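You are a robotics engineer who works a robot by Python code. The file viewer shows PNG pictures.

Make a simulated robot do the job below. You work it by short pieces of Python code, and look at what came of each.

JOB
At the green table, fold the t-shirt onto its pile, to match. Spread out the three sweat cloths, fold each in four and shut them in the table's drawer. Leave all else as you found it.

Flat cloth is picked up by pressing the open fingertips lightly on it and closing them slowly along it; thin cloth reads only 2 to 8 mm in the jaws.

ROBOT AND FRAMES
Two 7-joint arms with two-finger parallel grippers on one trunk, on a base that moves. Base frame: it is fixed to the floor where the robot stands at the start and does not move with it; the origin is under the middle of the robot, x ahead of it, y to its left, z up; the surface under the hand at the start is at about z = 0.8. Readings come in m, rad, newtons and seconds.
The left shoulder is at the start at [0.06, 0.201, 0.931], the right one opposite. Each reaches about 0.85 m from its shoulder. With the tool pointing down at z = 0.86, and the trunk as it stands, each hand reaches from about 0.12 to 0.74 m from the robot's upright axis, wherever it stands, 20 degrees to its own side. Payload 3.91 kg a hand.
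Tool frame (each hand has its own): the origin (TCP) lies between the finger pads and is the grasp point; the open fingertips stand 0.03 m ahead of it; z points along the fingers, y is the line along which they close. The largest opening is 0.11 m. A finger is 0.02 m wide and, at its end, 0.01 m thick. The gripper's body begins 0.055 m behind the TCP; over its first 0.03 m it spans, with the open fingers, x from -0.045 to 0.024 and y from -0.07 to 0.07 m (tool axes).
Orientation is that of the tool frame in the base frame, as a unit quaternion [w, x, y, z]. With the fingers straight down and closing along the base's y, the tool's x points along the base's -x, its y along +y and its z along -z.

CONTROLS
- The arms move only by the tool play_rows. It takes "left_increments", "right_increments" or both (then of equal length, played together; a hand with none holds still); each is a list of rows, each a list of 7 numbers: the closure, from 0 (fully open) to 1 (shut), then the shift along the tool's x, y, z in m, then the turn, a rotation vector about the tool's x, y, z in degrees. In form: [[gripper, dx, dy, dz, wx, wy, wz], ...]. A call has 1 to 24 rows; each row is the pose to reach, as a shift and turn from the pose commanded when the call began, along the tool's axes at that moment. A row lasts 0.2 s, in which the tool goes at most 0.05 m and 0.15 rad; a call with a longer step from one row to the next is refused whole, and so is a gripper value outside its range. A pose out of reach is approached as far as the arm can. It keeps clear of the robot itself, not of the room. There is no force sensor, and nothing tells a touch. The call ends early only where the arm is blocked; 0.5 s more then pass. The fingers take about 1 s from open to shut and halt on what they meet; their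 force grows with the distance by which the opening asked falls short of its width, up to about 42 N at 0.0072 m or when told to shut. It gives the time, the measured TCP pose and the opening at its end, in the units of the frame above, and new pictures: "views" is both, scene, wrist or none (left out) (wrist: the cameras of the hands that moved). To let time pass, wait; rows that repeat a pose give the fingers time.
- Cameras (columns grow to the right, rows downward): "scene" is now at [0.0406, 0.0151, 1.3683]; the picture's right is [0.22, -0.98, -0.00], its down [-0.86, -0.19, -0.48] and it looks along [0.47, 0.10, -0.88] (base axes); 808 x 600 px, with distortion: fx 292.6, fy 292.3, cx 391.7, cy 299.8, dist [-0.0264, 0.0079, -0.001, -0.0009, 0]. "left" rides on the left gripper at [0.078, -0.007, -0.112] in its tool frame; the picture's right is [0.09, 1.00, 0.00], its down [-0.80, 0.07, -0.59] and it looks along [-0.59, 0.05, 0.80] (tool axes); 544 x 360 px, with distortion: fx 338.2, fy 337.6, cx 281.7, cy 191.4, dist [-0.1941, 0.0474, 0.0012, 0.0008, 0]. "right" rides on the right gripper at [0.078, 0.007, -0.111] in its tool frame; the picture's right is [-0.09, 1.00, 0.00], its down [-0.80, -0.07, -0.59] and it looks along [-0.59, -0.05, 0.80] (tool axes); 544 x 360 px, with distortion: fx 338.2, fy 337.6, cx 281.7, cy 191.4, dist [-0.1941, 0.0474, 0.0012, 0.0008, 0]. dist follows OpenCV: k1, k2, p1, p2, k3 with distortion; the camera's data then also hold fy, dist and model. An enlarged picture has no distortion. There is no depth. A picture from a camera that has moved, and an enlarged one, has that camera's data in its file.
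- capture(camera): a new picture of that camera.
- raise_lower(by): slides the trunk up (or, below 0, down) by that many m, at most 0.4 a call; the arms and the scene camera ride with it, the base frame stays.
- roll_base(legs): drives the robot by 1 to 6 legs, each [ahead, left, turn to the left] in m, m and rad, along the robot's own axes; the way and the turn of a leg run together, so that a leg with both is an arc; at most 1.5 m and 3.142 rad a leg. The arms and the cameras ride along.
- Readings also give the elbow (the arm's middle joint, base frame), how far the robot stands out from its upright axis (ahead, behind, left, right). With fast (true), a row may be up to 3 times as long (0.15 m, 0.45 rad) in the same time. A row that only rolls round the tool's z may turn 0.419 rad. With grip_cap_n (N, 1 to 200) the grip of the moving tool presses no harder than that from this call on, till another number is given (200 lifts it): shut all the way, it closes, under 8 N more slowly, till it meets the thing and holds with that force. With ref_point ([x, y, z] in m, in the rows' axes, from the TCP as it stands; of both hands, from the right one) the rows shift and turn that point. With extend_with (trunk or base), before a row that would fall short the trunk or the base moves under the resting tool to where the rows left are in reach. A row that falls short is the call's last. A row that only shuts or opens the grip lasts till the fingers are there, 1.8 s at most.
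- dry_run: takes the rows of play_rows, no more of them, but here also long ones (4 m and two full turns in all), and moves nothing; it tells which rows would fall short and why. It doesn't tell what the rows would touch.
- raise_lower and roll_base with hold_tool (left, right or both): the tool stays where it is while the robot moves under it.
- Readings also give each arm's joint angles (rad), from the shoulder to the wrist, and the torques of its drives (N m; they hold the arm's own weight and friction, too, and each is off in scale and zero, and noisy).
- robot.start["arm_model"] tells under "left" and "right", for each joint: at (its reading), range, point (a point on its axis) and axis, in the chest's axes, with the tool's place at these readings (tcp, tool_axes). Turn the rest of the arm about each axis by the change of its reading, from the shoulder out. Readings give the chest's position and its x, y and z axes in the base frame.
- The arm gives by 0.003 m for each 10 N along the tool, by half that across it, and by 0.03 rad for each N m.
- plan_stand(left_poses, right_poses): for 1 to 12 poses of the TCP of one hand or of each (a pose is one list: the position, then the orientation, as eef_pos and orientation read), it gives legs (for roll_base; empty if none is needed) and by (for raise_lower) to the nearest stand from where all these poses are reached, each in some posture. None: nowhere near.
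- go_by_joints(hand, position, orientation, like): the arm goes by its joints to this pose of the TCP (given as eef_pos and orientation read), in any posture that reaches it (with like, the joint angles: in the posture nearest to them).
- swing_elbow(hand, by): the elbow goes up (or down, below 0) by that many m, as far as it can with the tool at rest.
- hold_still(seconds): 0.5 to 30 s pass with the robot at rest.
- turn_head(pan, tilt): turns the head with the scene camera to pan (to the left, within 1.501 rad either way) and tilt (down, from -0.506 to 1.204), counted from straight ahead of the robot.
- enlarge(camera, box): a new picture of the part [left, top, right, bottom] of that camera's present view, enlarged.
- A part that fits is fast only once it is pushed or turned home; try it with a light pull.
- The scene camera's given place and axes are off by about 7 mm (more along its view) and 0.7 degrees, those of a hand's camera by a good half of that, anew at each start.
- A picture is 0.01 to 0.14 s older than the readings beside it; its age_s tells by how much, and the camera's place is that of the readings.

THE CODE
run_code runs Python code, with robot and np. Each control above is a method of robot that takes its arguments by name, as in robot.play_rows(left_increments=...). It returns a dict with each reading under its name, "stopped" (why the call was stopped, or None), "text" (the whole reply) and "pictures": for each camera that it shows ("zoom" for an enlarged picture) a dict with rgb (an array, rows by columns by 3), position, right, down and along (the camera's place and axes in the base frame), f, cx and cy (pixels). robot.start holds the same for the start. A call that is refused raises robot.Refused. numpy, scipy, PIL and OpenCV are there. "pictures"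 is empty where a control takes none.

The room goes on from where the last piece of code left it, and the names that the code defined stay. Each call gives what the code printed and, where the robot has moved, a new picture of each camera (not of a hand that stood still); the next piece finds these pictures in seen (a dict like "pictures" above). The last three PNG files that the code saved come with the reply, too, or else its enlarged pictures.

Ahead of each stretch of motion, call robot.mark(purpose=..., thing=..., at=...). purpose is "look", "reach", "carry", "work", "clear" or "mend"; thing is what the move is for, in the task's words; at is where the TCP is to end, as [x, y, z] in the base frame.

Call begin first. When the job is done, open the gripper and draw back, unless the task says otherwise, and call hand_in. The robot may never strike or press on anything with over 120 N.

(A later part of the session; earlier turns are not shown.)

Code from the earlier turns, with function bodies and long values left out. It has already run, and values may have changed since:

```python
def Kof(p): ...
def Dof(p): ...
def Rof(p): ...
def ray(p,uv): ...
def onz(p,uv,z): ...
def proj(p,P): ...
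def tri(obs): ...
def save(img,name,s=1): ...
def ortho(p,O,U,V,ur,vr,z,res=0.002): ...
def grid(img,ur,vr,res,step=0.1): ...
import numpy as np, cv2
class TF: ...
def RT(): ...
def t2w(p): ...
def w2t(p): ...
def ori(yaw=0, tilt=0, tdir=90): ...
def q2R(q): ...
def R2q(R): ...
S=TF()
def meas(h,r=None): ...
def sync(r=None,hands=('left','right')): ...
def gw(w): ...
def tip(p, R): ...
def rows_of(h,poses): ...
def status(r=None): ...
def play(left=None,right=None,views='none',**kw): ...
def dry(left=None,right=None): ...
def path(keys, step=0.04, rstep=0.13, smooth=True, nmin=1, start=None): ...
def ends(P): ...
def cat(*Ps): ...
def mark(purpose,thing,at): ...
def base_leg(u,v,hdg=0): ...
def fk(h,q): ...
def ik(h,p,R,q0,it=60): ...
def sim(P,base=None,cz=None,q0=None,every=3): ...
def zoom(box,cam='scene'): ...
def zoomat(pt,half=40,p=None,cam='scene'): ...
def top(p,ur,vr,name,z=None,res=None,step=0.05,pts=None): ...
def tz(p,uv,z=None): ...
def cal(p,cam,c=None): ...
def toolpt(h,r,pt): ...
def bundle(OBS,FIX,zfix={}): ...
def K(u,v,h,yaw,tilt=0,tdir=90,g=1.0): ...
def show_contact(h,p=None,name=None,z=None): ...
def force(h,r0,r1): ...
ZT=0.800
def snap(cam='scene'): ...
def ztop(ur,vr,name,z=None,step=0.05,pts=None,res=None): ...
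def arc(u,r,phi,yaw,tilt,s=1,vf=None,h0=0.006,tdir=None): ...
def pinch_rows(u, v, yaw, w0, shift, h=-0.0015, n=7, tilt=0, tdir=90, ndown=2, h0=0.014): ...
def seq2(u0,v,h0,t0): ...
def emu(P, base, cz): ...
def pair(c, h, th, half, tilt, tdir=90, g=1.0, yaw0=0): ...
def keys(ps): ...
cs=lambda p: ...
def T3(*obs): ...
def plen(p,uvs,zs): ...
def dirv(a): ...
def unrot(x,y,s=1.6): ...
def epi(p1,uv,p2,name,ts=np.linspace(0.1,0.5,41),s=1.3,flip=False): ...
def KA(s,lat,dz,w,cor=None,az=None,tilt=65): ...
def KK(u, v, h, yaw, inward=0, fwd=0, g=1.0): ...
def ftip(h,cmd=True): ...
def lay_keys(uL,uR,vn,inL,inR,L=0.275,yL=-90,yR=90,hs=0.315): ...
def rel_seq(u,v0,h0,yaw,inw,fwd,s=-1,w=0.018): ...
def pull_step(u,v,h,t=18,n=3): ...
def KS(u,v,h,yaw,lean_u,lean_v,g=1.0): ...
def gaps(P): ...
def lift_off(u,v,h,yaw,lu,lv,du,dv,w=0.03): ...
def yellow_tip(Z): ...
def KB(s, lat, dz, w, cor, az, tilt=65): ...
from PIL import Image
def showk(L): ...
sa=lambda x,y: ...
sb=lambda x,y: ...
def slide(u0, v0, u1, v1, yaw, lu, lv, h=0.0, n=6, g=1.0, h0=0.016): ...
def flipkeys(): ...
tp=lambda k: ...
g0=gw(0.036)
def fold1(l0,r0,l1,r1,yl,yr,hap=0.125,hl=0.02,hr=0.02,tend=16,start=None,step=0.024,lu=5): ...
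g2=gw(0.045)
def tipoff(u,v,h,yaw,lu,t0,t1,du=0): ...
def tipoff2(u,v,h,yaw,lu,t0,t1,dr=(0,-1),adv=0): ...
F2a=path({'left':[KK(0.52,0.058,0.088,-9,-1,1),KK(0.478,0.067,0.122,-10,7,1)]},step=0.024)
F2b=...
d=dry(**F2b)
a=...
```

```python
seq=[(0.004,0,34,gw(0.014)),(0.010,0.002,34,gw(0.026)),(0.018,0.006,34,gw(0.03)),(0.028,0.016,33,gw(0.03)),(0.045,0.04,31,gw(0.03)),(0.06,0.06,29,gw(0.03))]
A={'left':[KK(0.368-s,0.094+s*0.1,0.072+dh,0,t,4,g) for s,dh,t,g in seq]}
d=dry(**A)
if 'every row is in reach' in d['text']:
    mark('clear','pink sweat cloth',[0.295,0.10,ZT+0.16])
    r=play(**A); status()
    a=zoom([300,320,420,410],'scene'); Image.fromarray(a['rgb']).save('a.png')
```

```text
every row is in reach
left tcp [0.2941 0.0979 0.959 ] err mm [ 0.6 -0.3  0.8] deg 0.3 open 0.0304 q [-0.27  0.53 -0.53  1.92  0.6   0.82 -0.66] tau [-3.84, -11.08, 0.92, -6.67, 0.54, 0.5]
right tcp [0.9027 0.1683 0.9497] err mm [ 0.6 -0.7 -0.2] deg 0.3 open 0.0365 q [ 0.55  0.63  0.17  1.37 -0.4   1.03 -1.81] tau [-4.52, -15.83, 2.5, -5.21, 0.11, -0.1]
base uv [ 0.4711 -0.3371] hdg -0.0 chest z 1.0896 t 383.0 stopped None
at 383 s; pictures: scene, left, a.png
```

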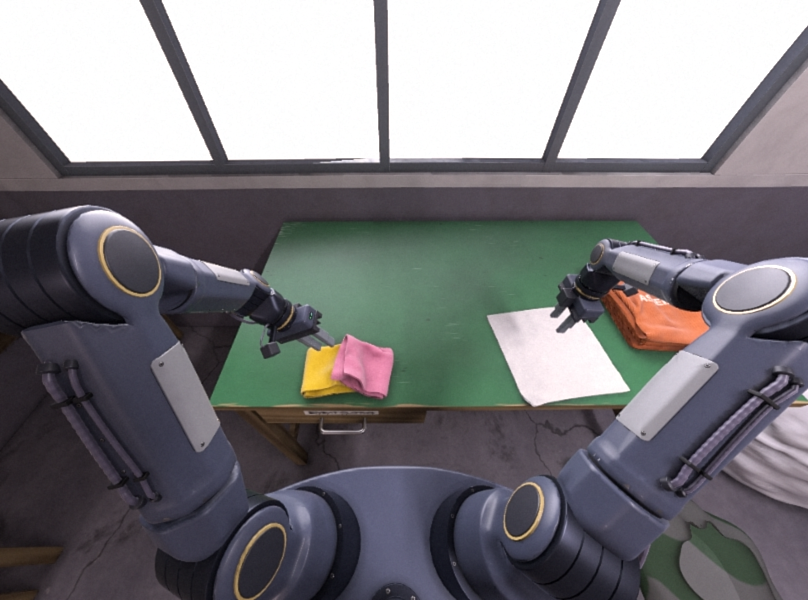

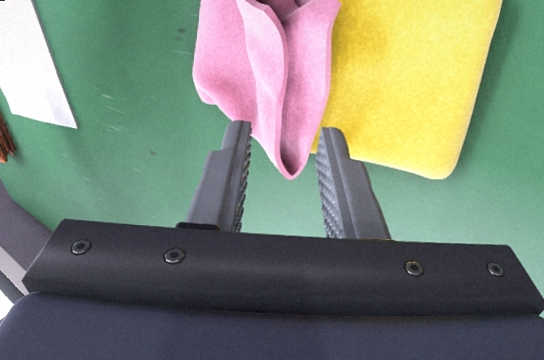

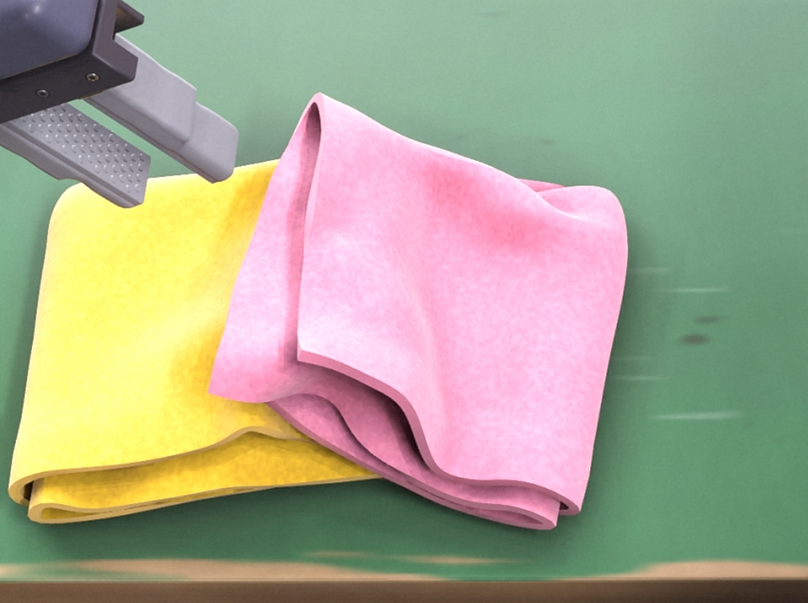

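```python
pl=cal(snap('left'),'left'); ca=cal(a,'scene')
print('far corner',T3((ca,(319,94)),(pl,(291,179))))
ztop((0.70,1.20),(-0.05,0.40),'c.png')
w=zoom([505,375,565,420],'scene'); Image.fromarray(w['rgb']).save('a.png')
```

```text
far corner (array([0.3407, 0.1863, 0.8528]), array([0.9, 0.5]))
at 383 s; pictures: c.png, a.png
```

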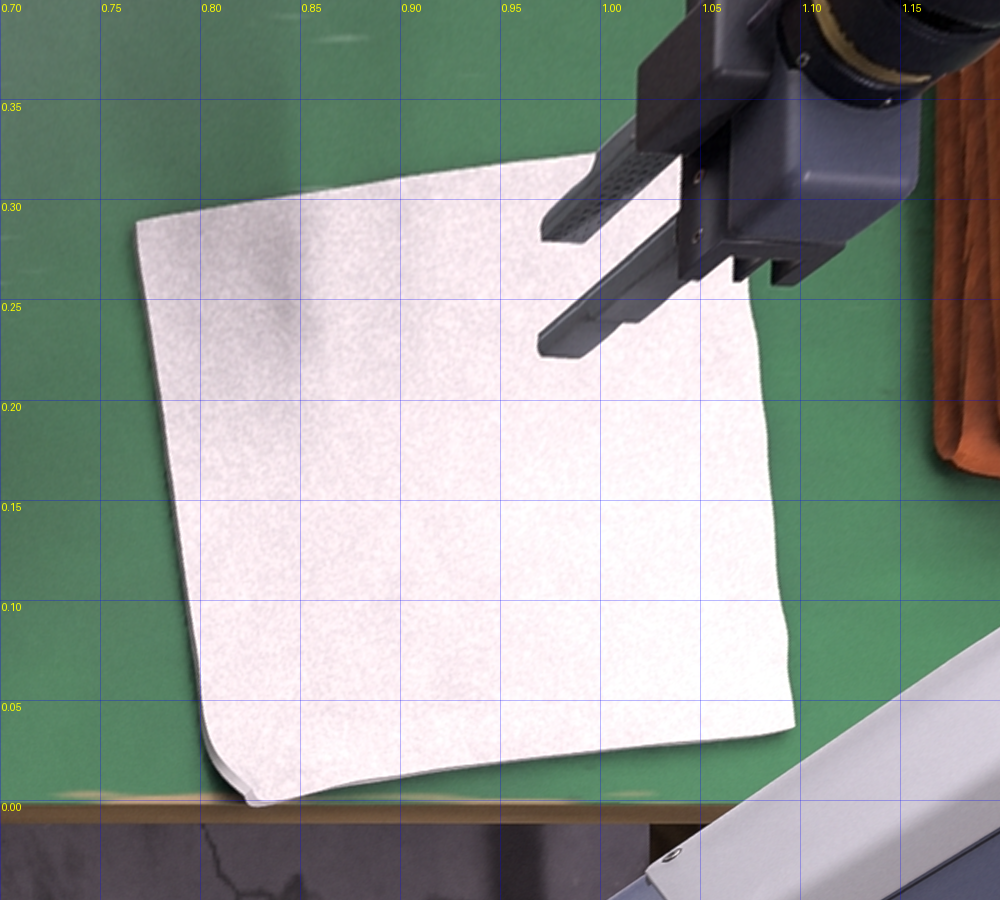

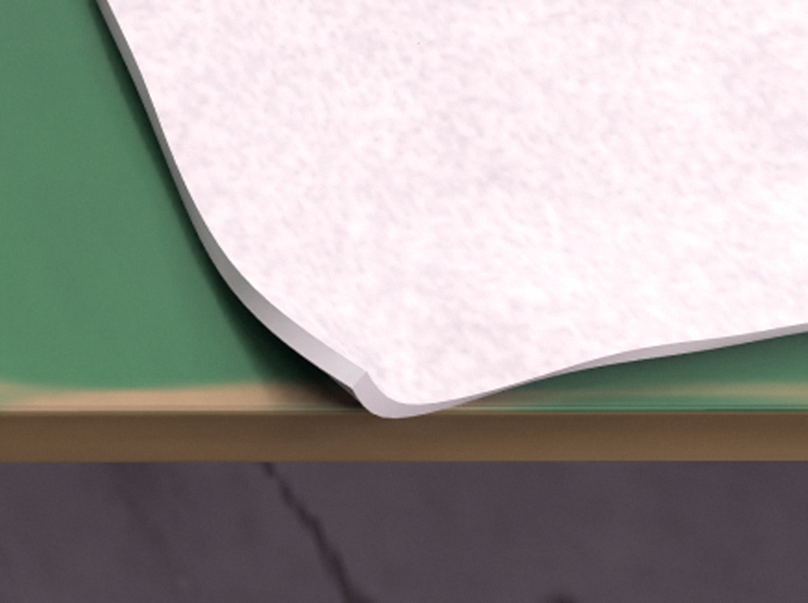

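```python
def wfold1(Lg,Rg,Le,Re,start=None,yaw=7):
    out={}
    for h,(a,b,lv) in dict(left=(Lg,Le,7),right=(Rg,Re,3)).items():
        f=lambda s,hh,lu:KK(a[0]+(b[0]-a[0])*s,a[1]+(b[1]-a[1])*s,hh,yaw,lu,lv)
        out[h]=[f(0.22,0.085,0),f(0.46,0.125,5),f(0.72,0.093,12),f(0.9,0.045,18),f(1,0.02,21)]
    return path(out,step=0.024,start=start)
st={'left':KK(1.04,0.313,0.0,7,-3,7),'right':KK(1.068,0.048,0.0,7,-3,3)}
H=path({'left':[KK(0.53,0.26,0.14,5,0,7),st['left']],'right':[KK(1.0,0.1,0.1,40,-3,3),st['right']]})
W1=wfold1((1.04,0.313),(1.068,0.048),(0.793,0.278),(0.826,0.014),start=st)
st2={'left':KK(0.79,0.27,0.0,-83,12,-3),'right':KK(0.905,0.285,0.0,97,-12,-3)}
H2=path({'left':[st2['left']],'right':[st2['right']]},start=ends(W1))
W2=path({'left':[KK(0.805,0.15,0.125,-83,12,5),KK(0.82,0.025,0.03,-83,12,18)],'right':[KK(0.92,0.165,0.125,97,-12,5),KK(0.935,0.04,0.03,97,-12,18)]},start=st2)
for b in [(0.96,-0.315,0)]:
    q0={'left':[-0.7,1.2,-0.3,1.0,0.2,0.8,0.5],'right':[0.0,0.7,0.1,2.1,0,0.4,0]}
    sim(cat({k:[v] for k,v in st.items()},W1,H2,W2),base=b,q0=q0,every=7)
```

```text
left 0 [1.042 0.309 0.83 ] [-0.58  1.56 -0.48  0.63  0.09  1.07  0.61] elbow [0.93 0.02 1.16] 
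left 7 [0.943 0.296 0.949] [-0.55  1.1  -0.45  1.07  0.11  0.99  0.38] elbow [0.85 0.   1.29] 
left 14 [0.814 0.279 0.879] [-0.13  0.98 -0.25  1.33  0.24  0.74 -0.09] elbow [0.73 0.02 1.28] 
left 21 [0.783 0.273 0.841] [ 0.07  1.06 -0.09  1.23  0.09  0.83 -0.67] elbow [0.68 0.04 1.24] 
left 28 [0.784 0.272 0.831] [ 0.08  1.11  0.01  1.17 -0.17  0.92 -1.29] elbow [0.68 0.04 1.22] 
left 35 [0.804 0.099 0.941] [-0.08  0.46 -0.03  2.1  -0.31  0.44 -1.16] elbow [ 0.67 -0.11  1.38] 
left 38 [0.814 0.016 0.858] [-0.4   0.71 -0.45  2.47 -0.45 -0.32 -0.99] elbow [ 0.75 -0.05  1.36] 
right 0 [1.07  0.046 0.83 ] [-0.5   0.87 -0.35  2.15 -0.18  0.18  0.31] elbow [ 1.12 -0.03  1.34] 
right 7 [0.973 0.033 0.949] [-1.    0.71 -0.44  2.01 -0.13  0.68  0.6 ] elbow [ 1.08 -0.14  1.39] 
right 14 [0.847 0.017 0.88 ] [-1.19  1.19 -0.38  1.57 -0.06  0.93  0.88] elbow [ 0.93 -0.14  1.31] 
right 21 [0.852 0.118 0.841] [-0.88  1.24 -0.26  1.45 -0.28  0.73  0.25] elbow [ 0.97 -0.05  1.28] 
right 28 [0.904 0.265 0.831] [-0.26  1.34  0.18  0.99 -0.42  0.93 -0.99] elbow [1.11 0.06 1.19] 
right 35 [0.932 0.114 0.941] [-0.43  0.75  0.11  1.87 -0.58  0.52 -0.73] elbow [ 1.16 -0.05  1.36] 
right 38 [0.941 0.031 0.858] [-1.07  1.   -0.53  2.22 -0.76 -0.19 -0.22] elbow [ 0.99 -0.12  1.35]
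at 383 s; pictures: none, as the robot has not moved
```

```python
P=path({'left':[KK(0.42,0.19,0.145,3,14,6,g0),KK(0.553,0.288,0.075,7,-2,8,g0)],'right':[KK(0.99,0.105,0.105,45,-3,3,g0),KK(1.078,0.05,0.065,7,-3,3,g0)]},step=0.042)
d=dry(**P)
if 'every row is in reach' in d['text']:
    mark('reach','white sweat cloth',[1.078,0.05,ZT+0.095])
    r=play(**P)
    r=robot.roll_base(legs=[base_leg(0.96,-0.315,0)],hold_tool='right'); S.last=r; sync(r); print(r['stopped']); status()
```

```text
every row is in reach
None
left tcp [1.0294 0.3091 0.9053] err mm [0. 0. 0.] deg 0.0 open 0.0353 q [-0.72  1.44 -0.75  0.74  0.38  1.14  0.48] tau [-6.14, -21.62, -2.14, -7.85, -0.01, 0.02]
right tcp [1.0686 0.0506 0.8947] err mm [0. 0. 0.] deg 0.0 open 0.0365 q [-0.53  0.63 -0.34  2.19 -0.28  0.39  0.39] tau [-3.07, -9.28, 1.01, -2.53, -0.03, -0.18]
base uv [ 0.951  -0.3097] hdg 0.3 chest z 1.0896 t 396.0 stopped None
at 396 s; pictures: scene, right, left
```

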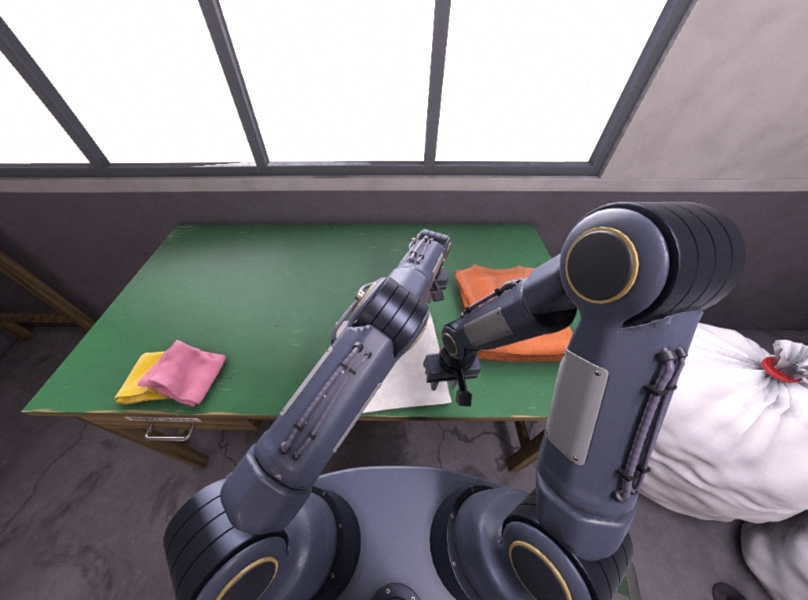

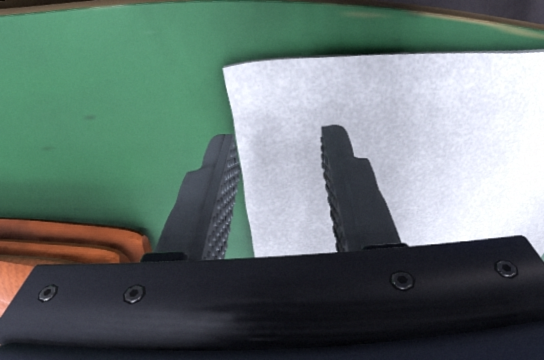

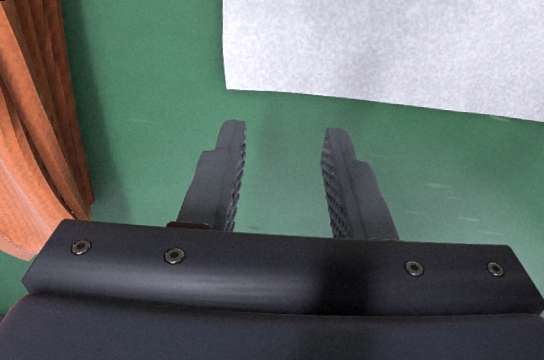

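```python
pl=cal(snap('left'),'left'); pr=cal(snap('right'),'right')
for uv in [(226,89),(222,40),(223,3),(330,96),(440,109)]: print('L',uv,tz(pl,uv))
for uv in [(223,68),(232,115),(254,255),(330,57),(440,54)]: print('R',uv,tz(pr,uv))
```

```text
L (226, 89) [1.0625 0.3301 0.803 ]
L (222, 40) [1.069  0.2977 0.803 ]
L (223, 3) [1.0713 0.2757 0.803 ]
L (330, 96) [0.9948 0.3205 0.803 ]
L (440, 109) [0.9159 0.3103 0.803 ]
R (223, 68) [1.0964 0.0349 0.803 ]
R (232, 115) [1.0924 0.0648 0.803 ]
R (254, 255) [1.0805 0.1963 0.803 ]
R (330, 57) [1.0359 0.0272 0.803 ]
R (440, 54) [0.9696 0.0205 0.803 ]
at 396 s; pictures: none, as the robot has not moved
```

```python
A=path({'left':[K(1.0504,0.3123,0.016,8,7.6,113,g0)],'right':[K(1.0784,0.048,0.016,7,4.2,140,g0)]},step=0.025)
B={'left':pinch_rows(1.0504,0.3123,8,0.036,(-0.0129,-0.0018),h=0.0003,n=6,tilt=7.6,tdir=113),
   'right':pinch_rows(1.0784,0.048,7,0.036,(-0.0129,-0.0016),h=-0.0005,n=6,tilt=4.2,tdir=140)}
C=path({'left':[KK(1.027,0.3095,0.025,7,-3,7)],'right':[KK(1.056,0.0455,0.025,7,-3,3)]},step=0.016,start=ends(B))
P=cat(A,B,C); W1=wfold1((1.027,0.3095),(1.056,0.0455),(0.796,0.276),(0.830,0.012),start=ends(P))
d=dry(**P); d2=dry(**cat(P,W1))
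if 'every row is in reach' in d['text'] and 'every row is in reach' in d2['text']:
    mark('reach','white sweat cloth',[1.067,0.046,ZT+0.03])
    r=play(**P); status()
```

```text
every row is in reach
every row is in reach
left tcp [1.0286 0.3054 0.8547] err mm [ 0.  -0.4 -0. ] deg 0.1 open 0.0058 q [-0.7   1.52 -0.72  0.73  0.36  1.08  0.5 ] tau [-6.24, -21.67, -2.32, -7.92, -0.02, 0.04]
right tcp [1.0583 0.0436 0.8548] err mm [ 0.8 -0.3 -0.1] deg 0.1 open 0.004 q [-0.54  0.78 -0.35  2.2  -0.26  0.23  0.41] tau [-3.5, -9.85, 0.71, -1.24, -0.1, -0.13]
base uv [ 0.9509 -0.3097] hdg 0.3 chest z 1.0896 t 400.9 stopped None
at 401 s; pictures: scene, right, left
```

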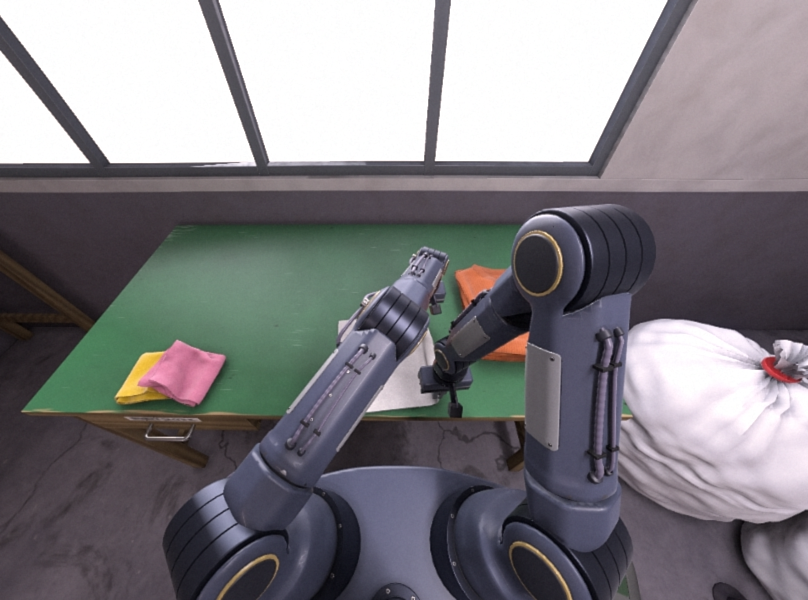

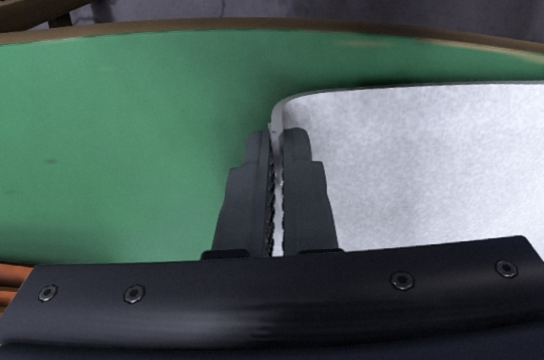

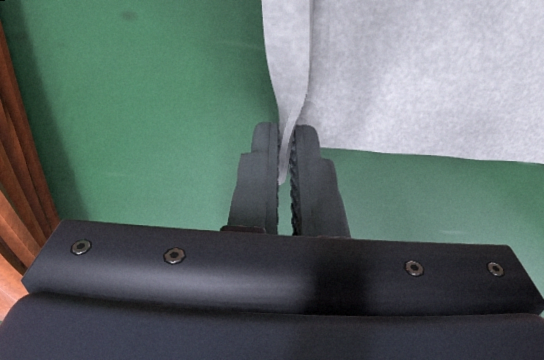

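```python
mark('work','white sweat cloth: first fold',[0.805,0.145,ZT+0.048])
r=play(**W1); status()
ztop((0.70,1.20),(-0.05,0.40),'c.png')
```

```text
left tcp [0.785  0.2726 0.848 ] err mm [-0.3  0.   0.2] deg 0.2 open 0.0038 q [-0.16  1.04 -0.43  1.35  0.58  0.76 -0.4 ] tau [-6.27, -17.83, 0.07, -6.84, 0.43, 0.25]
right tcp [0.8197 0.0108 0.8472] err mm [ 0.4  0.3 -0.8] deg 0.2 open 0.0038 q [-1.18  1.3  -0.31  1.48 -0.13  0.97  0.99] tau [-2.29, -16.29, -0.79, -3.81, -0.17, 0.43]
base uv [ 0.9509 -0.3097] hdg 0.3 chest z 1.09 t 405.2 stopped None
at 405 s; pictures: scene, right, left, c.png
```

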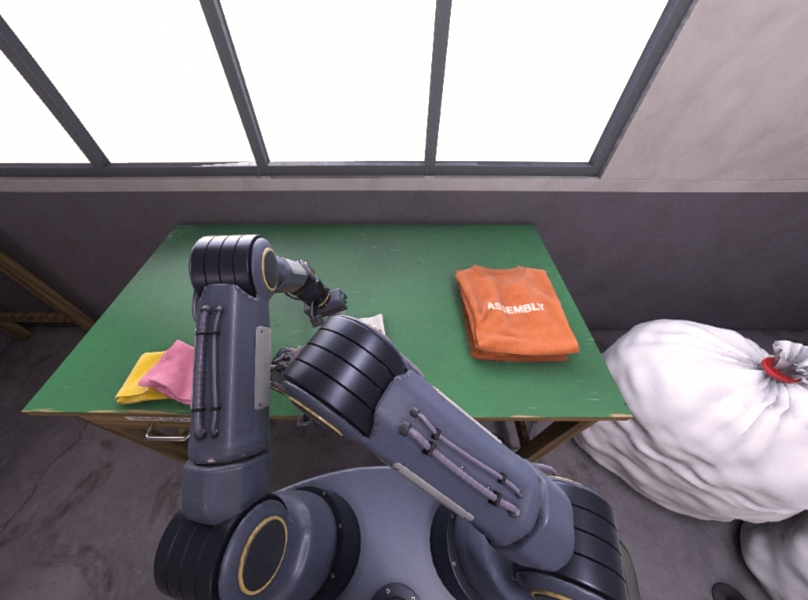

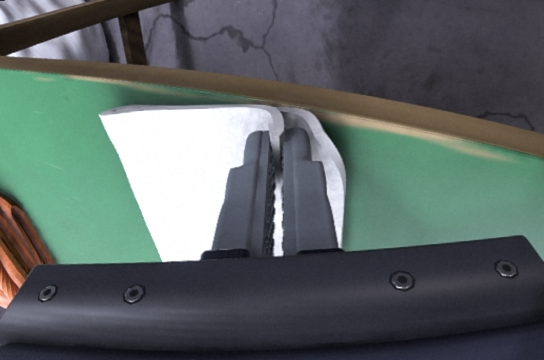

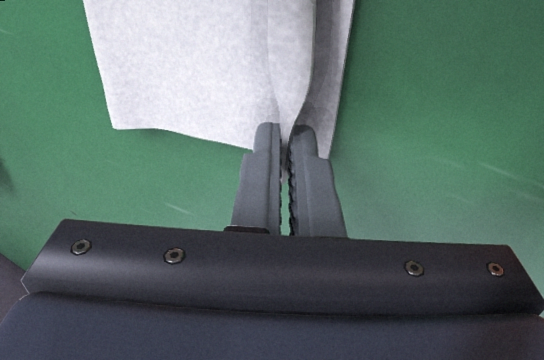

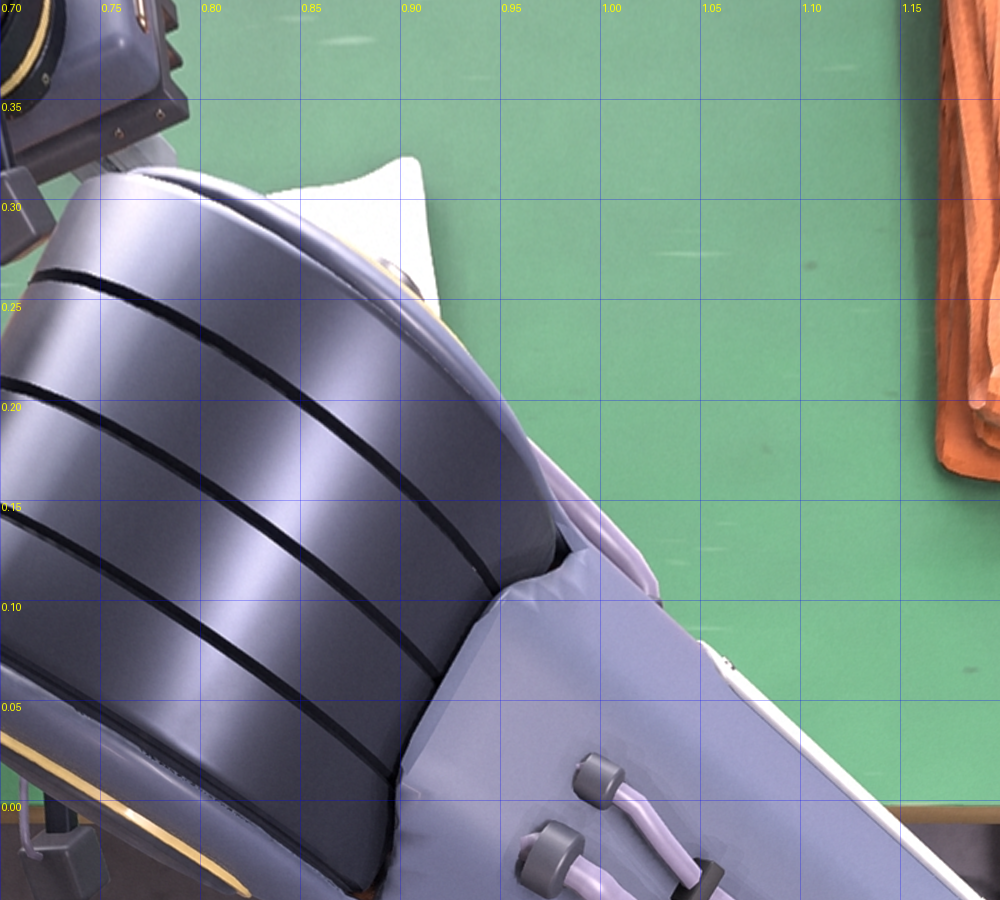

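```python
pl=cal(snap('left'),'left'); pr=cal(snap('right'),'right')
for uv,hh in [((333,145),0.004),((354,3),0.004),((113,128),0.012),((84,3),0.012)]: print('L',uv,tz(pl,uv,ZT+hh))
for uv,hh in [((346,185),0.004),((342,245),0.004),((99,114),0.012)]: print('R',uv,tz(pr,uv,ZT+hh))
def tipoffu(u,v,h,yaw,lv,t0,t1,dr,dv=0):
    seq=[(0,0,(t0+t1)/2,1.0),(0.001,0,t1,1.0),(0.005,0,t1,gw(0.010)),(0.011,0.001,t1,gw(0.022)),(0.018,0.003,t1-1,gw(0.028)),(0.026,0.010,t1-3,gw(0.028)),(0.031,0.03,t1-6,gw(0.028))]
    return [KK(u+dr[0]*s,v+dv+dr[1]*s,h+dh,yaw,t,lv,g) for s,dh,t,g in seq]
A={'left':tipoffu(0.796,0.276,0.02,7,7,21,27,(-0.99,-0.12),dv=0.001),'right':tipoffu(0.830,0.012,0.02,7,3,21,27,(-0.99,-0.12),dv=-0.001)}
B=path({'left':[KK(0.768,0.272,0.08,-15,18,5,gw(0.034)),KK(0.775,0.272,0.08,-60,14,0,g2),KK(0.783,0.272,0.06,-83,12,-3,g2)],
        'right':[KK(0.83,0.03,0.09,25,10,3,gw(0.034)),KK(0.90,0.15,0.10,72,-8,0,g2),KK(0.902,0.287,0.06,97,-12,-3,g2)]},step=0.04,start=ends(A))
P=cat(A,B); d=dry(**P); print(gaps(P))
```

```text
L (333, 145) [0.7753 0.2772 0.804 ]
L (354, 3) [0.7842 0.2109 0.804 ]
L (113, 128) [0.9146 0.3159 0.812 ]
L (84, 3) [0.9247 0.2369 0.812 ]
R (346, 185) [0.7998 0.0335 0.804 ]
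R (342, 245) [0.7961 0.0765 0.804 ]
R (99, 114) [0.9495 0.0162 0.812 ]
every row is in reach
[0.268 0.268 0.268 0.268 0.268 0.268 0.268 0.263 0.257 0.25  0.242 0.233 0.224 0.215 0.204 0.192 0.177 0.156 0.136 0.123 0.12 ]
at 405 s; pictures: scene
```

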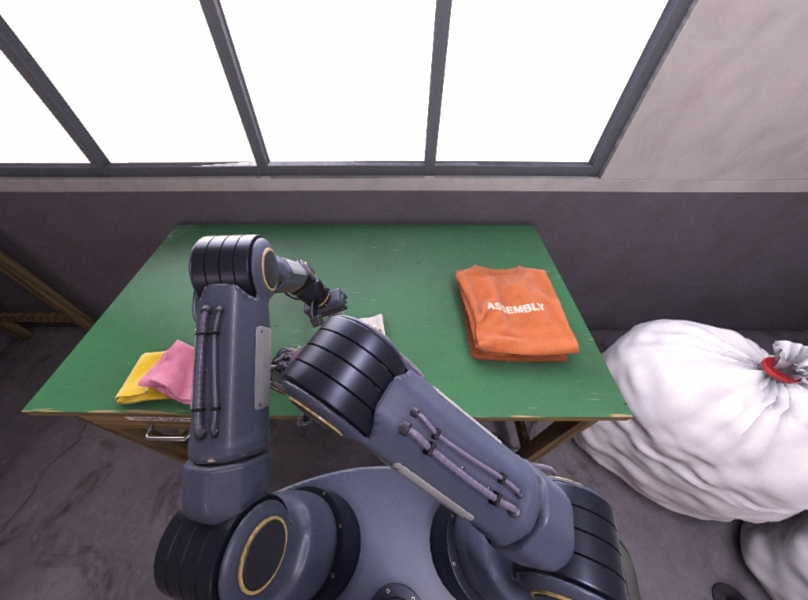

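```python
mark('reach','white sweat cloth',[0.905,0.288,ZT+0.09])
r=play(**P); status()
ztop((0.70,1.20),(-0.05,0.40),'c.png')
```

```text
left tcp [0.7769 0.2732 0.8894] err mm [ 0.1 -0.3  0.1] deg 0.4 open 0.0449 q [-0.08  0.99 -0.19  1.21  0.02  1.   -1.48] tau [-6.35, -19.03, 1.15, -7.33, 0.26, 0.16]
right tcp [0.9099 0.289  0.8885] err mm [ 1.7  0.5 -0.8] deg 0.1 open 0.0446 q [-0.22  1.26  0.26  0.91 -0.41  1.11 -1.16] tau [-6.26, -19.42, 3.69, -4.23, 0.29, -0.16]
base uv [ 0.9509 -0.3097] hdg 0.3 chest z 1.0891 t 409.9 stopped None
at 410 s; pictures: scene, right, left, c.png
```

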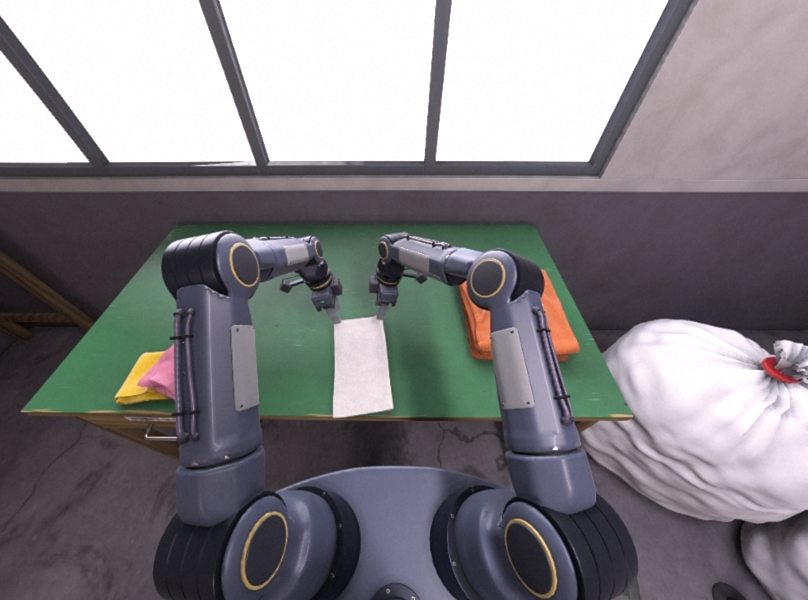

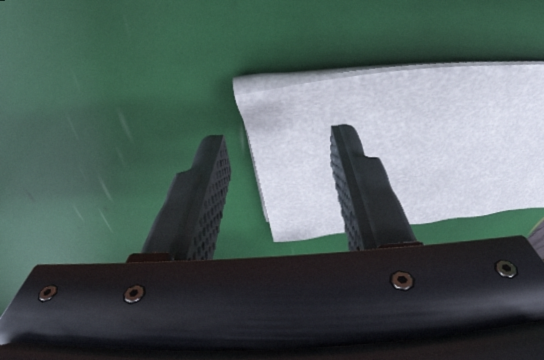

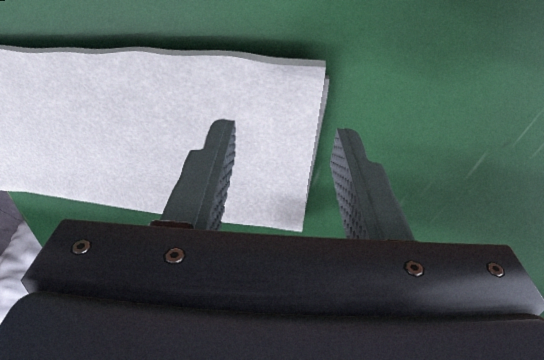

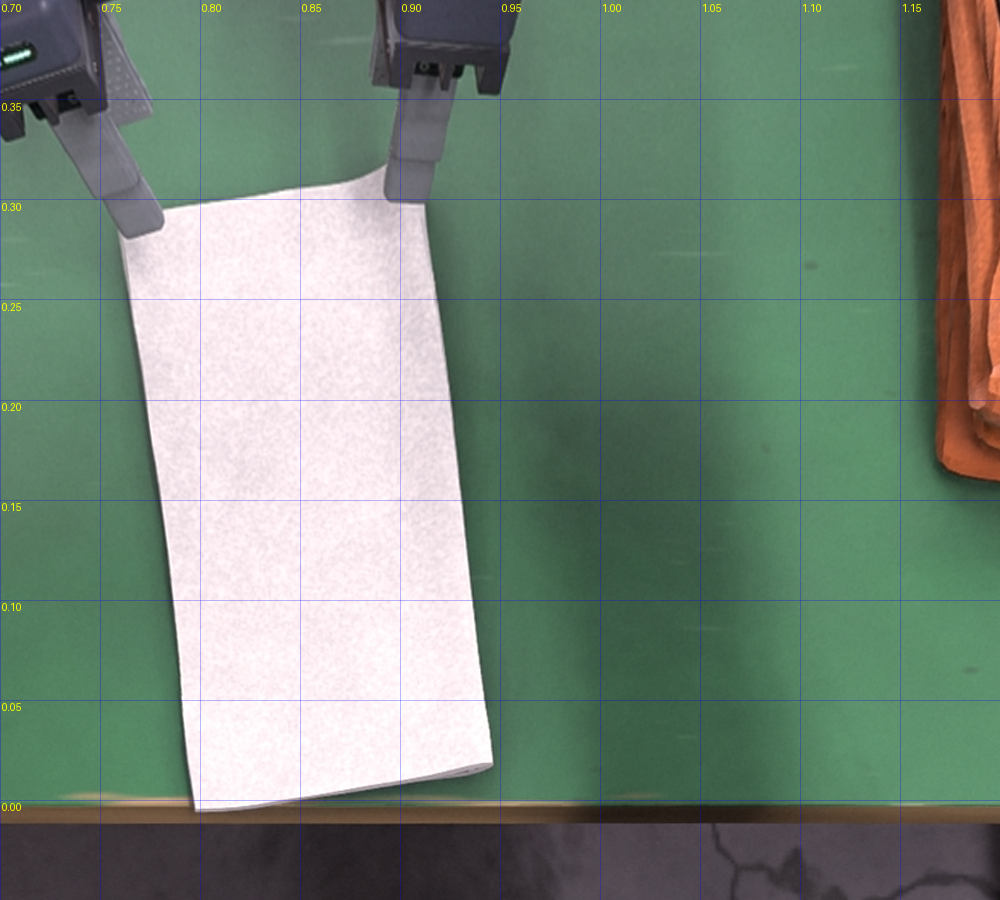

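```python
pl=cal(snap('left'),'left'); pr=cal(snap('right'),'right')
for uv,hh in [((325,66),0.008),((329,80),0.004),((318,130),0.008),((302,231),0.012),((200,55),0.008)]: print('L',uv,tz(pl,uv,ZT+hh))
for uv,hh in [((233,78),0.012),((243,125),0.009),((273,241),0.008),((340,69),0.012)]: print('R',uv,tz(pr,uv,ZT+hh))
```

```text
L (325, 66) [0.7657 0.286  0.808 ]
L (329, 80) [0.7756 0.2913 0.804 ]
L (318, 130) [0.8096 0.2944 0.808 ]
L (302, 231) [0.9138 0.3103 0.812 ]
L (200, 55) [0.7756 0.2166 0.808 ]
R (233, 78) [0.9143 0.3093 0.812 ]
R (243, 125) [0.8809 0.3056 0.809 ]
R (273, 241) [0.7534 0.2862 0.808 ]
R (340, 69) [0.92   0.2532 0.812 ]
at 410 s; pictures: none, as the robot has not moved
```

```python
A=path({'left':[K(0.7937,0.274,0.022,-82,13.4,-18.6,g2)],'right':[K(0.898,0.2887,0.024,98,13.4,214.6,g2)]},step=0.025)
B={'left':pinch_rows(0.7937,0.274,-82,0.045,(0.0023,-0.0163),h=0.004,n=7,tilt=13.4,tdir=-18.6,h0=0.022),
   'right':pinch_rows(0.898,0.2887,98,0.045,(0.0023,-0.0163),h=0.004,n=7,tilt=13.4,tdir=214.6,h0=0.024)}
C=path({'left':[KK(0.7975,0.248,0.03,-82,12,-3)],'right':[KK(0.902,0.2627,0.03,98,-11,-6)]},step=0.016,start=ends(B))
P=cat(A,B,C)
def wfold2(start=None,vend=0.0):
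    out={}
    for h,(a,b,y,sg) in dict(left=((0.7975,0.248),(0.8255,0.024+vend),-82,1),right=((0.902,0.2627),(0.9300,0.0387+vend),98,-1)).items():
        def f(s,hh,t):
            lean=12*sg*np.array([0.99,0.139])+t*np.array([-0.139,0.99])
            return KK(a[0]+(b[0]-a[0])*s,a[1]+(b[1]-a[1])*s,hh,y,lean[0],lean[1])
        out[h]=[f(0.22,0.085,-1),f(0.46,0.122,4),f(0.72,0.094,10),f(0.9,0.05,15),f(1,0.027,18)]
    return path(out,step=0.024,start=start)
W2=wfold2(ends(P))
d=dry(**P); d2=dry(**cat(P,W2)); sim(cat(P,W2),every=30)
if 'every row is in reach' in d['text'] and 'every row is in reach' in d2['text']:
    mark('reach','white sweat cloth',[0.906,0.275,ZT+0.033])
    r=play(**P); status()
```

```text
every row is in reach
every row is in reach
left 0 [0.782 0.275 0.87 ] [-0.07  1.05 -0.19  1.18  0.03  0.99 -1.48] elbow [0.71 0.04 1.26] 
left 28 [0.821 0.014 0.855] [-0.47  0.76 -0.39  2.5  -0.09 -0.37 -1.21] elbow [ 0.76 -0.05  1.36] 
right 0 [0.906 0.291 0.871] [-0.22  1.34  0.26  0.81 -0.4   1.16 -1.19] elbow [1.11 0.07 1.19] 
right 28 [0.937 0.031 0.855] [-0.97  0.97 -0.47  2.25 -0.68 -0.22 -0.39] elbow [ 1.   -0.1   1.35] 
left tcp [0.7917 0.2497 0.8594] err mm [0.4 0.2 0.1] deg 0.4 open 0.0073 q [-0.09  1.   -0.18  1.32  0.02  0.88 -1.45] tau [-5.58, -18.13, 0.45, -7.02, -0.08, 0.29]
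right tcp [0.9085 0.2659 0.8589] err mm [ 0.8  0.1 -0.4] deg 0.3 open 0.0046 q [-0.21  1.29  0.25  0.97 -0.4   1.08 -1.15] tau [-5.02, -18.82, 2.94, -4.32, -0.04, 0.16]
base uv [ 0.9509 -0.3098] hdg 0.3 chest z 1.0889 t 413.6 stopped None
at 414 s; pictures: scene, right, left
```

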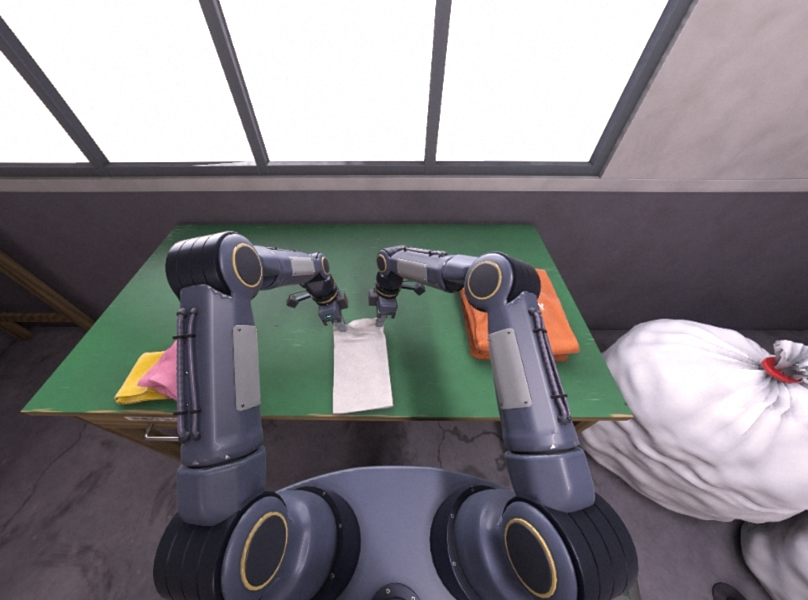

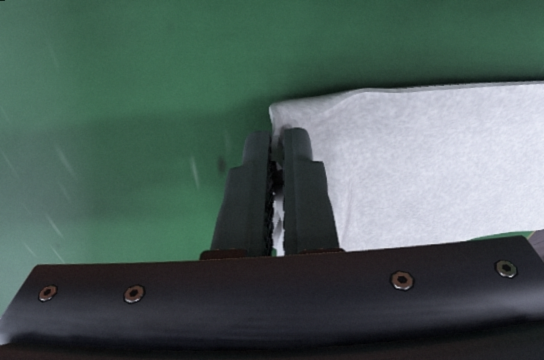

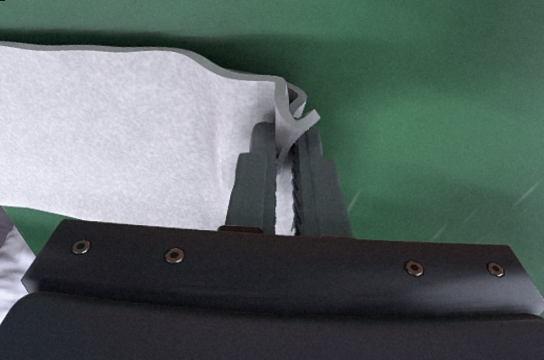

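```python
ztop((0.70,1.05),(-0.03,0.35),'c.png')
b=zoom([220,40,380,200],'left'); c=zoom([200,60,360,220],'right')
Image.fromarray(np.hstack([b['rgb'],c['rgb']])).save('b.png')
```

```text
at 419 s; pictures: c.png, b.png
```

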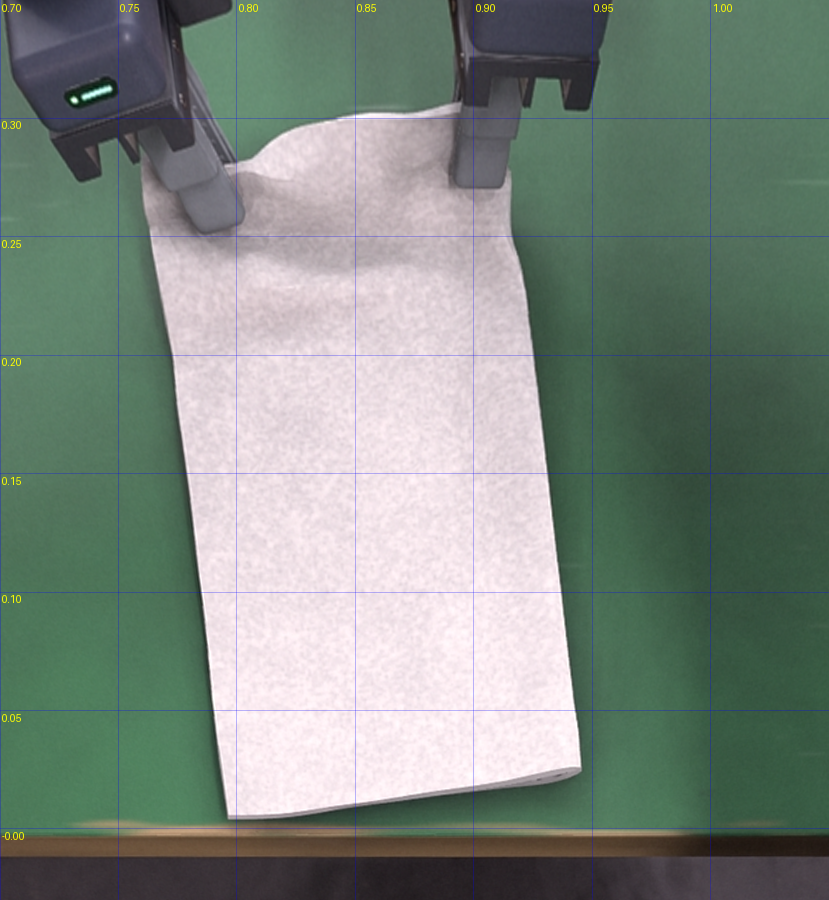

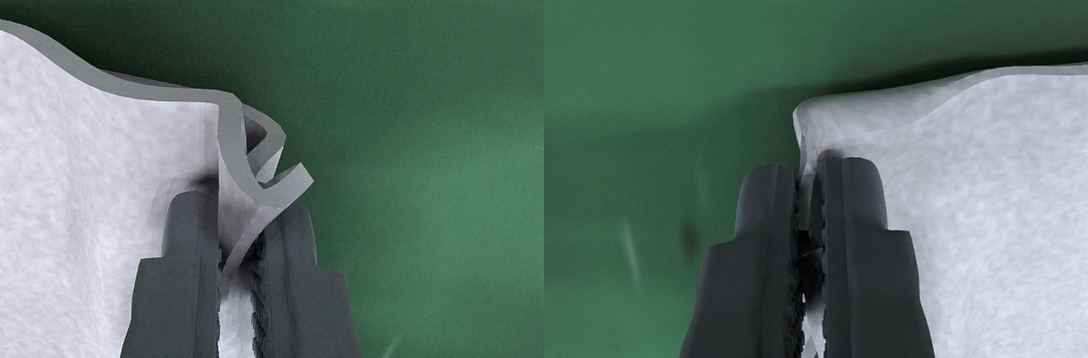

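```python
W2=wfold2(None,0.014)
mark('work','white sweat cloth: second fold',[0.878,0.04,ZT+0.055])
r=play(**W2); status()
pl=cal(snap('left'),'left'); pr=cal(snap('right'),'right')
```

```text
left tcp [0.8215 0.0282 0.8546] err mm [ 0.9  0.1 -0.3] deg 0.3 open 0.007 q [-0.46  0.75 -0.39  2.45 -0.1  -0.32 -1.22] tau [-3.37, -10.0, 0.02, -2.46, 0.04, -0.26]
right tcp [0.9389 0.0452 0.8544] err mm [ 1.4  0.6 -0.5] deg 0.1 open 0.0044 q [-0.9   0.95 -0.44  2.21 -0.66 -0.18 -0.46] tau [-2.86, -11.46, -1.03, -1.38, 0.16, 0.0]
base uv [ 0.9509 -0.3097] hdg 0.3 chest z 1.0897 t 422.2 stopped None
at 422 s; pictures: scene, right, left
```

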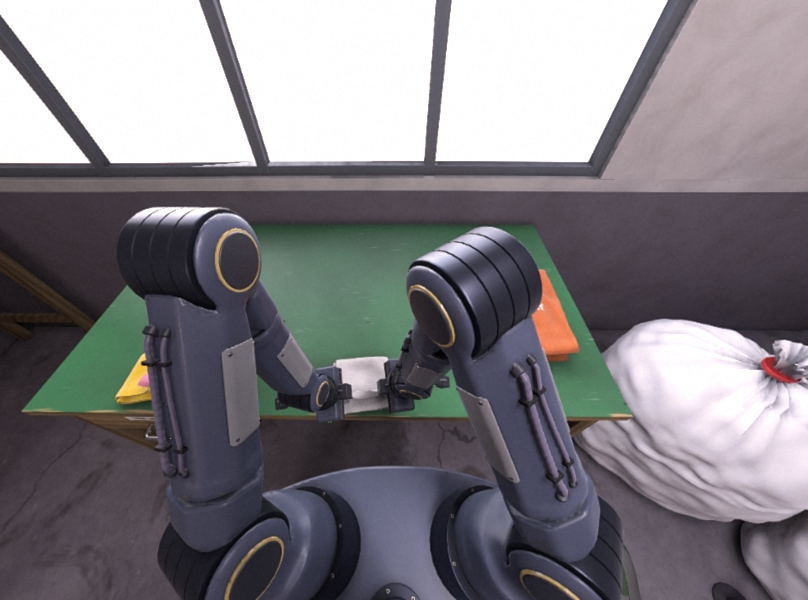

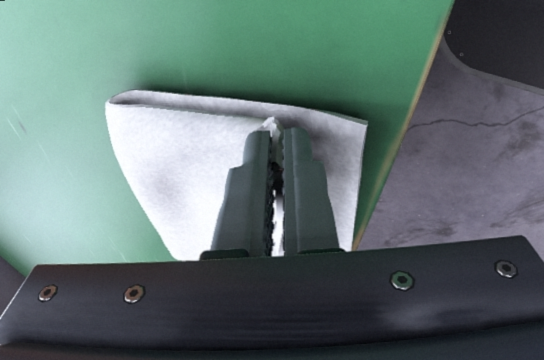

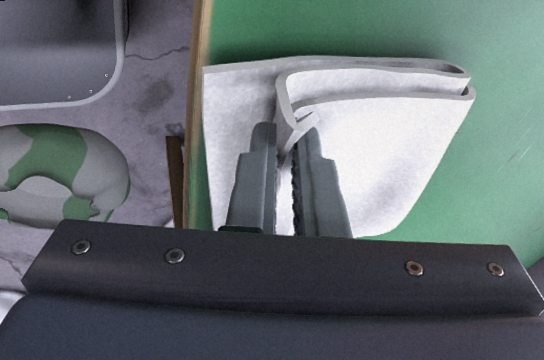

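```python
for uv,hh in [((202,68),0.008),((205,160),0.008),((474,95),0.022),((470,76),0.012),((277,80),0.015)]: print('L',uv,tz(pl,uv,ZT+hh))
for uv,hh in [((366,122),0.012),((357,200),0.009),((106,102),0.02)]: print('R',uv,tz(pr,uv,ZT+hh))
b=zoom([190,40,490,240],'left'); c=zoom([220,80,340,200],'right')
Image.fromarray(np.hstack([b['rgb'][:358],c['rgb'][:358]])).save('b.png')
```

```text
L (202, 68) [0.7995 0.0001 0.808 ]
L (205, 160) [0.8523 0.0056 0.808 ]
L (474, 95) [0.7932 0.1466 0.822 ]
L (470, 76) [0.7867 0.1475 0.812 ]
L (277, 80) [0.7998 0.0316 0.815 ]
R (366, 122) [0.9475 0.0186 0.812 ]
R (357, 200) [0.8925 0.0111 0.809 ]
R (106, 102) [0.9326 0.1517 0.82  ]
at 422 s; pictures: b.png
```

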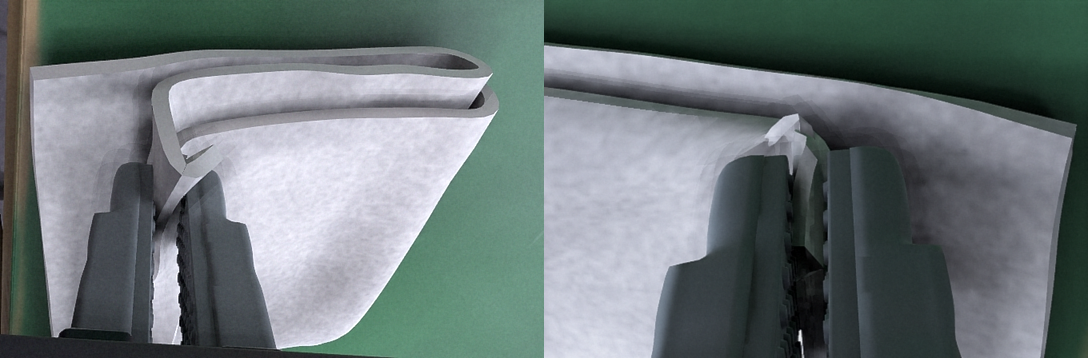

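```python
def tipoff3(u,v,h,yaw,sg,t0,t1):
    seq=[(0,0,(t0+t1)/2,1.0),(0.001,0,t1,1.0),(0.005,0,t1,gw(0.012)),(0.011,0.002,t1,gw(0.024)),(0.018,0.005,t1-3,gw(0.028)),(0.026,0.012,t1-6,gw(0.028)),(0.031,0.032,t1-10,gw(0.028))]
    out=[]
    for s,dh,t,g in seq:
        lean=12*sg*np.array([0.99,0.139])+t*np.array([-0.139,0.99])
        out.append(KK(u+0.139*s,v-0.99*s,h+dh,yaw,lean[0],lean[1],g))
    return out
g3=gw(0.056)
A={'left':tipoff3(0.8255,0.038,0.027,-82,1,18,24),'right':tipoff3(0.930,0.0527,0.027,98,-1,18,24)}
B=path({'left':[KK(0.79,0.01,0.09,-78,14,10,gw(0.03)),KK(0.62,0.0,0.12,-60,12,6,gw(0.04))],
        'right':[KK(0.925,0.045,0.09,98,-10,8,gw(0.04)),KK(0.868,0.122,0.075,97,0,-3,g3)]},step=0.04,start=ends(A))
P=cat(A,B); d=dry(**P); print(gaps(P))
if 'every row is in reach' in d['text']:
    mark('clear','white sweat cloth',[0.868,0.122,ZT+0.105])
    r=play(**P); status()
    ztop((0.70,1.05),(-0.03,0.25),'c.png')
```

```text
every row is in reach
[0.106 0.106 0.106 0.106 0.106 0.106 0.106 0.129 0.158 0.188 0.219 0.25  0.28 ]
left tcp [ 0.6134 -0.0033  0.9483] err mm [-0.3 -0.2 -0.9] deg 0.1 open 0.0398 q [ 0.26  0.16 -0.32  2.2  -0.02  0.64 -1.65] tau [-2.16, -9.0, 1.1, -5.5, 0.14, 0.28]
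right tcp [0.8682 0.1228 0.9046] err mm [ 0.2 -0.8 -0.4] deg 0.2 open 0.0562 q [-0.52  1.03  0.13  1.49 -0.47  0.93 -0.72] tau [-4.85, -16.44, 2.83, -3.99, 0.09, -0.14]
base uv [ 0.9509 -0.3097] hdg 0.3 chest z 1.0896 t 425.9 stopped None
at 426 s; pictures: scene, right, left, c.png
```

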